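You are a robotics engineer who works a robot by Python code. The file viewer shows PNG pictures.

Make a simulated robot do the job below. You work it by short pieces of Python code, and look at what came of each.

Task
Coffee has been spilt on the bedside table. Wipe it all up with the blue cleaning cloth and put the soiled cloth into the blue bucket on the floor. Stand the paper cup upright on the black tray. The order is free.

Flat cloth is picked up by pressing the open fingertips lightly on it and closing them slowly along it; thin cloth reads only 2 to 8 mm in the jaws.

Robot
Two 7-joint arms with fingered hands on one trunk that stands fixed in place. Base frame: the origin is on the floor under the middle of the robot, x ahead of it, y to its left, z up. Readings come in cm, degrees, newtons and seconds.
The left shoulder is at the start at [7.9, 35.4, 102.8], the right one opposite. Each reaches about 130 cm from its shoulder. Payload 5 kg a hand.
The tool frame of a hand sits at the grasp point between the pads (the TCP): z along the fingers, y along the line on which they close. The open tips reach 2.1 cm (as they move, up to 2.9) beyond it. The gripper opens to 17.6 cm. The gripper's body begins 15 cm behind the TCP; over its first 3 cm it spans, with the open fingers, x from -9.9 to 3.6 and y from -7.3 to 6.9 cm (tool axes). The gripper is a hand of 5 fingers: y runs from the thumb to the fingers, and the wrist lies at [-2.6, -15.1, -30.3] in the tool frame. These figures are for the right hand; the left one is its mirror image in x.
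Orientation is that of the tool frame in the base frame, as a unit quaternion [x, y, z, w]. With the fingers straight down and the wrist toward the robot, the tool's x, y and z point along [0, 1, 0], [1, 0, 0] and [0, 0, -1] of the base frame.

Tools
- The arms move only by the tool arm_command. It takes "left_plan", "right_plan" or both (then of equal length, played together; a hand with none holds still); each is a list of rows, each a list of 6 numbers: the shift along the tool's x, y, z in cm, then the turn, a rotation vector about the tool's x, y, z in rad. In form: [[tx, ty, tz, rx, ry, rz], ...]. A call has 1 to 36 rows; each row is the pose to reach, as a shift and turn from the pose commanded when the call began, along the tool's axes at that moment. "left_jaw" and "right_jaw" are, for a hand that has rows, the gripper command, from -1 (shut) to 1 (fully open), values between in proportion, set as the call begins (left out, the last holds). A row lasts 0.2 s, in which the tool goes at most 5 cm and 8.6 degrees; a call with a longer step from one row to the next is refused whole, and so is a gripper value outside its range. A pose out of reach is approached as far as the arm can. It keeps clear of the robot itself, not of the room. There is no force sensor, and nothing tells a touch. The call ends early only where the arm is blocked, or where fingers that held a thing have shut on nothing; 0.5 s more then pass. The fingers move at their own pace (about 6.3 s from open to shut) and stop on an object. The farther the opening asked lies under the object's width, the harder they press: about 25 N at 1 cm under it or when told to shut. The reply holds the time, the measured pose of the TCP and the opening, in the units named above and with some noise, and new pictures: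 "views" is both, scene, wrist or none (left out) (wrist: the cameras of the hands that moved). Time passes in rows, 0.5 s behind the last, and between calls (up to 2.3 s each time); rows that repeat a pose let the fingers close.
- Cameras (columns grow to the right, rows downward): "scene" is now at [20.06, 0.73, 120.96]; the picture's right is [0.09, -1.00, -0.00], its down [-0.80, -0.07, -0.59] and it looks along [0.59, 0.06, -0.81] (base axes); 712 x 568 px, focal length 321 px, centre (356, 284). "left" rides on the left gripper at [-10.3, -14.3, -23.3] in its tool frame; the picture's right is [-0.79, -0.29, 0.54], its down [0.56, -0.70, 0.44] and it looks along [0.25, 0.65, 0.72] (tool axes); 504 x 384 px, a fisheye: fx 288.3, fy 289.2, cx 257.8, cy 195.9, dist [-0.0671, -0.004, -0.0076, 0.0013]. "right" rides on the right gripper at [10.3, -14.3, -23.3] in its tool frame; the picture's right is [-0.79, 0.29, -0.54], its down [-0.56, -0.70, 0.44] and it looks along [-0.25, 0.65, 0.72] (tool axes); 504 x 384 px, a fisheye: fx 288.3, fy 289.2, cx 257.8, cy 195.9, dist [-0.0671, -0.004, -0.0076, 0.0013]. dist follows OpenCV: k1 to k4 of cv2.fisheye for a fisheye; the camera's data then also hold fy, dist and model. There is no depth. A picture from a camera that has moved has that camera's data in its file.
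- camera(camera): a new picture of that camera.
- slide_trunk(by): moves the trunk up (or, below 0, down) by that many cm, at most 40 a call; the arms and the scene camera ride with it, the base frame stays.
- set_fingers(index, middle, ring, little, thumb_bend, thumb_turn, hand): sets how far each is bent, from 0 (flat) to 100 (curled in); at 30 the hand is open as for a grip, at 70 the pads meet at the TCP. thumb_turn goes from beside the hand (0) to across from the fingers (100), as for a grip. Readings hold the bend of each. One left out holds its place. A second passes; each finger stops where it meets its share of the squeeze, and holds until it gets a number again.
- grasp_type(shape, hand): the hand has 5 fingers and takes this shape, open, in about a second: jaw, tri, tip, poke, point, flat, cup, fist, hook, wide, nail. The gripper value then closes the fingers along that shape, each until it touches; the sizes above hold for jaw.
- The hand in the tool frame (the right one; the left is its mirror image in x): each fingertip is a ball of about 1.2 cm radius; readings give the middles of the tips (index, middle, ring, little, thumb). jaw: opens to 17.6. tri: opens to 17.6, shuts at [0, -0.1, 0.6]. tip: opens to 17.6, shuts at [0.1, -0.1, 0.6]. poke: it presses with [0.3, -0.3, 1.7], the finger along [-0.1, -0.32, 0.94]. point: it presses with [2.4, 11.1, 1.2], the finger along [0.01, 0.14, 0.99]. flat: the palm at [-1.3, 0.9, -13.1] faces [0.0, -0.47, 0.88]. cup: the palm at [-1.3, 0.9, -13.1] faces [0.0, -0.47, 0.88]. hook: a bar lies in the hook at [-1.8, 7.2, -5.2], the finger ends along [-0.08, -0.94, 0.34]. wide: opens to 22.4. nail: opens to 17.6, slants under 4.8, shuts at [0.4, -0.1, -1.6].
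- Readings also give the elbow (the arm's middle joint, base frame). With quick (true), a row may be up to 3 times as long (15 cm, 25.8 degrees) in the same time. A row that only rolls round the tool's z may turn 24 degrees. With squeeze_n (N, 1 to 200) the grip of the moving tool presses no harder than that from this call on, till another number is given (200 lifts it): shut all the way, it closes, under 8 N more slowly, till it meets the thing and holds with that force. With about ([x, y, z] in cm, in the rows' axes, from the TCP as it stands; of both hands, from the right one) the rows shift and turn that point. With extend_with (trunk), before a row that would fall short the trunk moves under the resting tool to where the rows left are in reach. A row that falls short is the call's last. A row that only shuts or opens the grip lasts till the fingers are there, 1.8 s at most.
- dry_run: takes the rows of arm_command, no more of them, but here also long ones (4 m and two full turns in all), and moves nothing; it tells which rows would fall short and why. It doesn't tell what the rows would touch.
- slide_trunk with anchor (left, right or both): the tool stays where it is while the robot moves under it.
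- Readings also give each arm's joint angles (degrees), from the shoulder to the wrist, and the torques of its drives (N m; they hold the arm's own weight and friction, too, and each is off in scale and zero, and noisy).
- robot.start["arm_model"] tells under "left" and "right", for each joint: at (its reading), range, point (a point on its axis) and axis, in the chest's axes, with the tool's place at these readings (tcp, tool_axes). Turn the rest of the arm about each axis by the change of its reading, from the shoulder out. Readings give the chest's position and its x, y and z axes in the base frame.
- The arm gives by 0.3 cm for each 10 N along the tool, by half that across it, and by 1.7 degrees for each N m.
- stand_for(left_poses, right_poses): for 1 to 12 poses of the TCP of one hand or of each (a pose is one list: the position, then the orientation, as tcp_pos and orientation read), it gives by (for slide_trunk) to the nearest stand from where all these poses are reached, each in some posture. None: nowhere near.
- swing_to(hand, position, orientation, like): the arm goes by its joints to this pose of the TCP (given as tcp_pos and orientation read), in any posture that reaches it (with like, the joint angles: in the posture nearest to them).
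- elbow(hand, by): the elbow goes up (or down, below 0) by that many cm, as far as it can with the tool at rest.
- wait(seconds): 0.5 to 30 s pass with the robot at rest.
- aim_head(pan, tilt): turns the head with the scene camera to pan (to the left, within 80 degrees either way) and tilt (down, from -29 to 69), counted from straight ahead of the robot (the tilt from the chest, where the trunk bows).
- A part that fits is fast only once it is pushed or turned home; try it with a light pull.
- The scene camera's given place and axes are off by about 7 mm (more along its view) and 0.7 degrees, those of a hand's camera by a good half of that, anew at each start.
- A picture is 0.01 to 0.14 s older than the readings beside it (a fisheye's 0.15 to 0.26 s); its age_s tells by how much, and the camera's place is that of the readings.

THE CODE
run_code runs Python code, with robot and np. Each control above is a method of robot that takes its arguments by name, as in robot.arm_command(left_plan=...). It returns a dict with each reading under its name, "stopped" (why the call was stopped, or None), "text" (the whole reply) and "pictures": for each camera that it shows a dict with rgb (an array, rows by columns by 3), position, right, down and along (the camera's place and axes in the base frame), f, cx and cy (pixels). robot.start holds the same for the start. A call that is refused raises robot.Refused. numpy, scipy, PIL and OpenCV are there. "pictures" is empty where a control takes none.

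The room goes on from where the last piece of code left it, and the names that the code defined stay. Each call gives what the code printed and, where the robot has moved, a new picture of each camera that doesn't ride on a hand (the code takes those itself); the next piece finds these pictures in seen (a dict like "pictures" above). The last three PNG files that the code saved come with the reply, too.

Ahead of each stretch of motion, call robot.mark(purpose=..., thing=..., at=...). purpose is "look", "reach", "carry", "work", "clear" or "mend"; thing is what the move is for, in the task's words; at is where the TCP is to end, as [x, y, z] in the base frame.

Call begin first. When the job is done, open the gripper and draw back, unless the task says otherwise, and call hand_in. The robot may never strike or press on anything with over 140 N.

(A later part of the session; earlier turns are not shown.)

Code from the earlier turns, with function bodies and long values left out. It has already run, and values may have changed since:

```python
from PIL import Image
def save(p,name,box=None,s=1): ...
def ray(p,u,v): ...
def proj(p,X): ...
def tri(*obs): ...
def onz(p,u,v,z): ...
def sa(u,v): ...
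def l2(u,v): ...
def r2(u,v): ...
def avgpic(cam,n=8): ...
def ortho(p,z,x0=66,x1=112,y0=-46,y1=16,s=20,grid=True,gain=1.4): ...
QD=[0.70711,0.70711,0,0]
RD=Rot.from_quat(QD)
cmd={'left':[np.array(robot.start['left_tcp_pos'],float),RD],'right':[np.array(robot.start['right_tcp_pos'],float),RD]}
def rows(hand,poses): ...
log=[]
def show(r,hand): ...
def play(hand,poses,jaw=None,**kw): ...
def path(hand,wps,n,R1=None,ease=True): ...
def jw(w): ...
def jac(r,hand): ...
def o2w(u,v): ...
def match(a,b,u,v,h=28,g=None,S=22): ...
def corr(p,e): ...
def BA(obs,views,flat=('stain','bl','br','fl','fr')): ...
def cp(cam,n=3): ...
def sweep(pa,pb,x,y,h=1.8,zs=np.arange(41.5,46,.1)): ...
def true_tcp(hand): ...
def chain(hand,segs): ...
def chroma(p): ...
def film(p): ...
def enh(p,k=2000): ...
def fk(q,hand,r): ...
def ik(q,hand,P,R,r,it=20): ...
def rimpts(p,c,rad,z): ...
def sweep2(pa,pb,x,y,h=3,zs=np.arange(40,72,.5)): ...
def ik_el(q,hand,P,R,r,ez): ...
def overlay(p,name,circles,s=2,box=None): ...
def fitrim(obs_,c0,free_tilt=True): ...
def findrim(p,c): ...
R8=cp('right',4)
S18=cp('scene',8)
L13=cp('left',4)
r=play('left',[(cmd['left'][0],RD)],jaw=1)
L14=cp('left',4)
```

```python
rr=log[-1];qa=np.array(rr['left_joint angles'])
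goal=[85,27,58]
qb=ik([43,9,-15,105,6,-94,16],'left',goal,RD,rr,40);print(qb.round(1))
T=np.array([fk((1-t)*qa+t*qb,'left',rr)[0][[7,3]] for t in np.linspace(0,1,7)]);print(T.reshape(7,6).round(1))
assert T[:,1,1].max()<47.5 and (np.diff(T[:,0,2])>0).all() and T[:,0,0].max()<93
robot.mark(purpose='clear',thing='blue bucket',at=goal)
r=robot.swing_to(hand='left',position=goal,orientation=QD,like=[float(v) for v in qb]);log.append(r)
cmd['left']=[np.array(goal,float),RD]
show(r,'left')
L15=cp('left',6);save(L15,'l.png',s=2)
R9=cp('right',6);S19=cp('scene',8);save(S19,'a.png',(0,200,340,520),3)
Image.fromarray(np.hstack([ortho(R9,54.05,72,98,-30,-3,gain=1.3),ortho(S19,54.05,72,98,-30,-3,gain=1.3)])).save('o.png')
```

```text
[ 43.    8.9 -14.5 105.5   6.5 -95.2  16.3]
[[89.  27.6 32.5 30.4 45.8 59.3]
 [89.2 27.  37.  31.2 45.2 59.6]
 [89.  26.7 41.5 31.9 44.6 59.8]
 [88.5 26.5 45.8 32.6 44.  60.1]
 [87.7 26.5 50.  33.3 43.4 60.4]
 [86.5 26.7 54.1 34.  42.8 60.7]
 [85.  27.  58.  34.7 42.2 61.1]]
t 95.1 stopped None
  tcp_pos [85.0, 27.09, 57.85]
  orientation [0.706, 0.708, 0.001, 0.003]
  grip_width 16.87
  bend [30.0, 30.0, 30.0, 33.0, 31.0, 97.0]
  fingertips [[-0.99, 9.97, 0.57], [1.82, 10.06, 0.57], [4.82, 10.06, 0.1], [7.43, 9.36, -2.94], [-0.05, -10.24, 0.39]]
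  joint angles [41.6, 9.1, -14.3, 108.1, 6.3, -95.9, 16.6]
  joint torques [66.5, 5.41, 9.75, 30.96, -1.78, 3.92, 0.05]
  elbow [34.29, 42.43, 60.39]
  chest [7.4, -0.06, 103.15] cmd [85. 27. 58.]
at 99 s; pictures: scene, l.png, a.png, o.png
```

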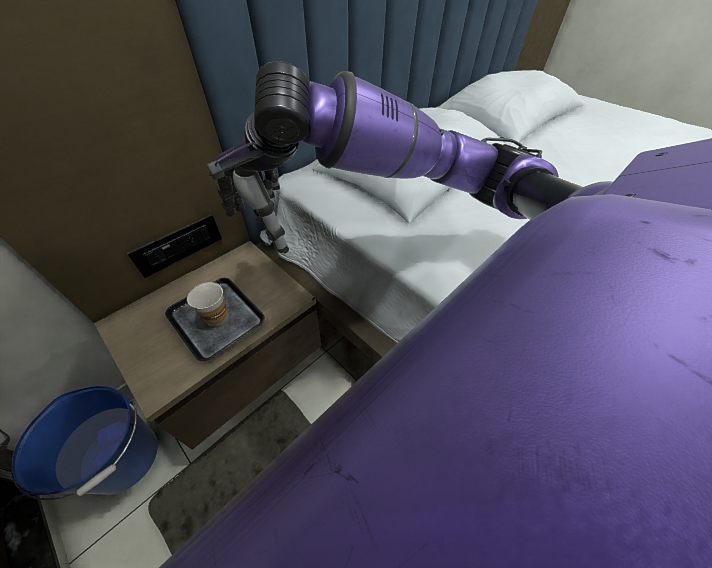

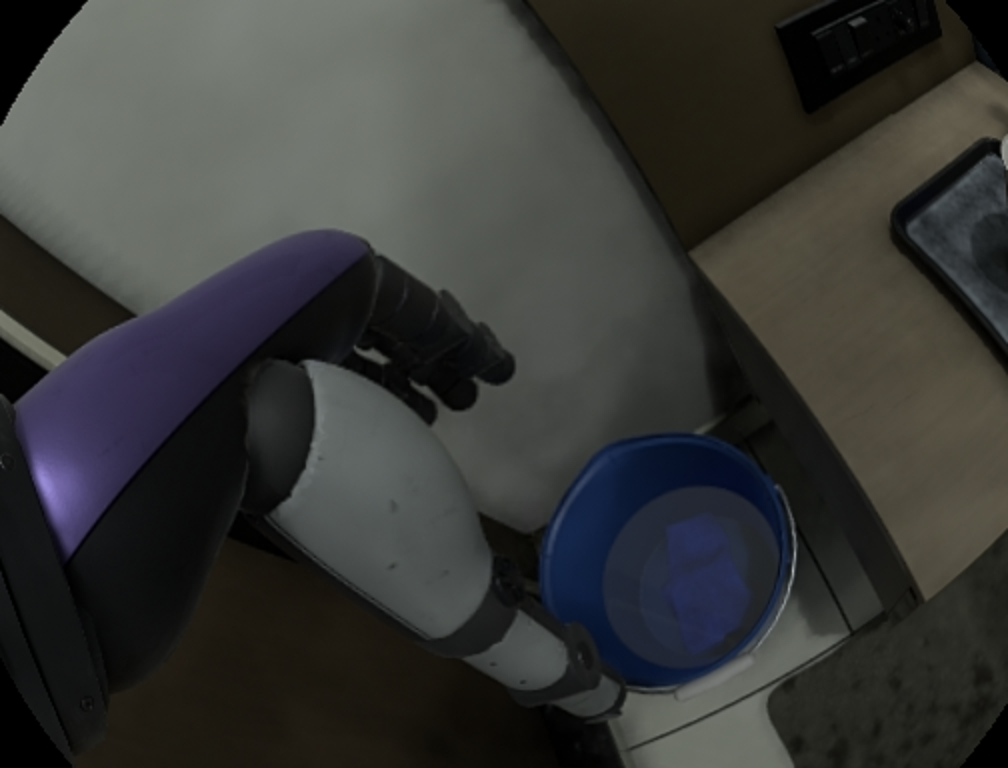

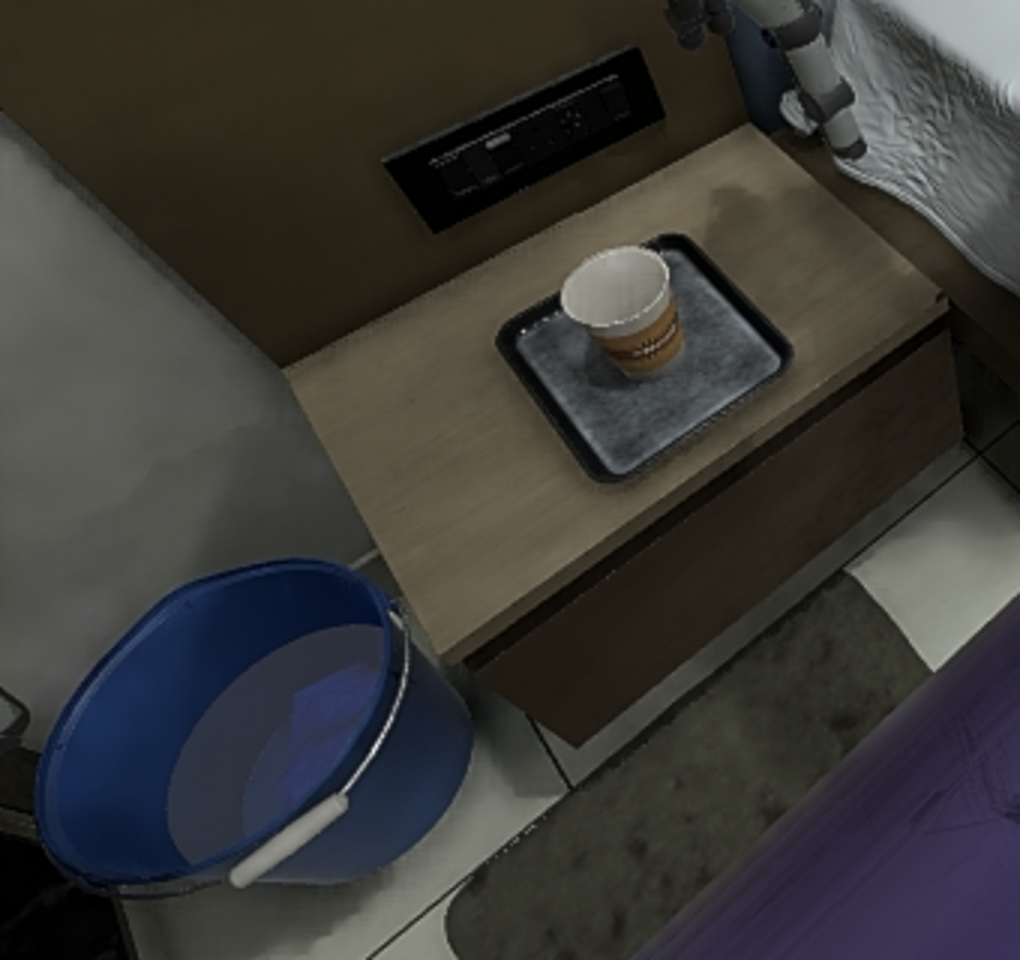

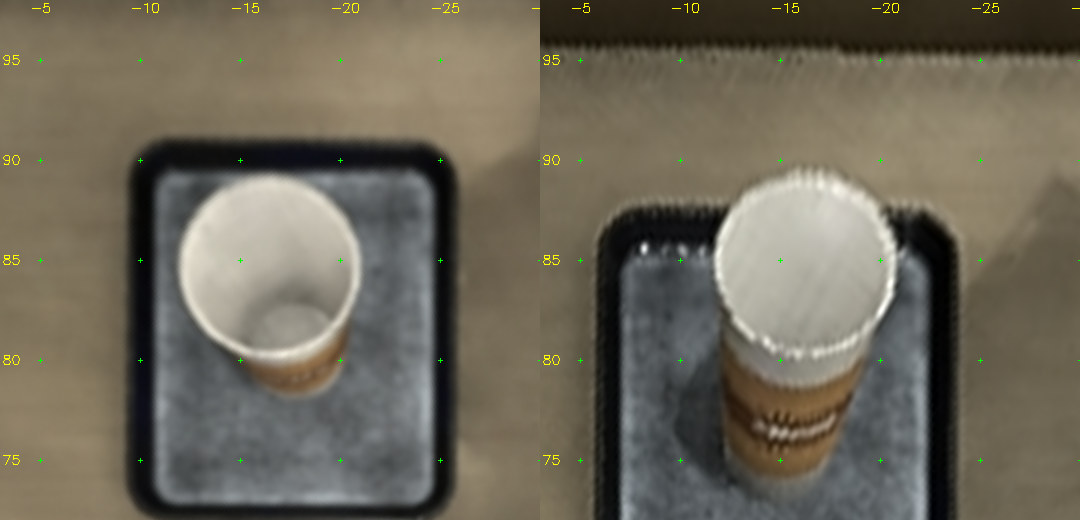

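Request:
hand_in()

```text
Handed in.
```

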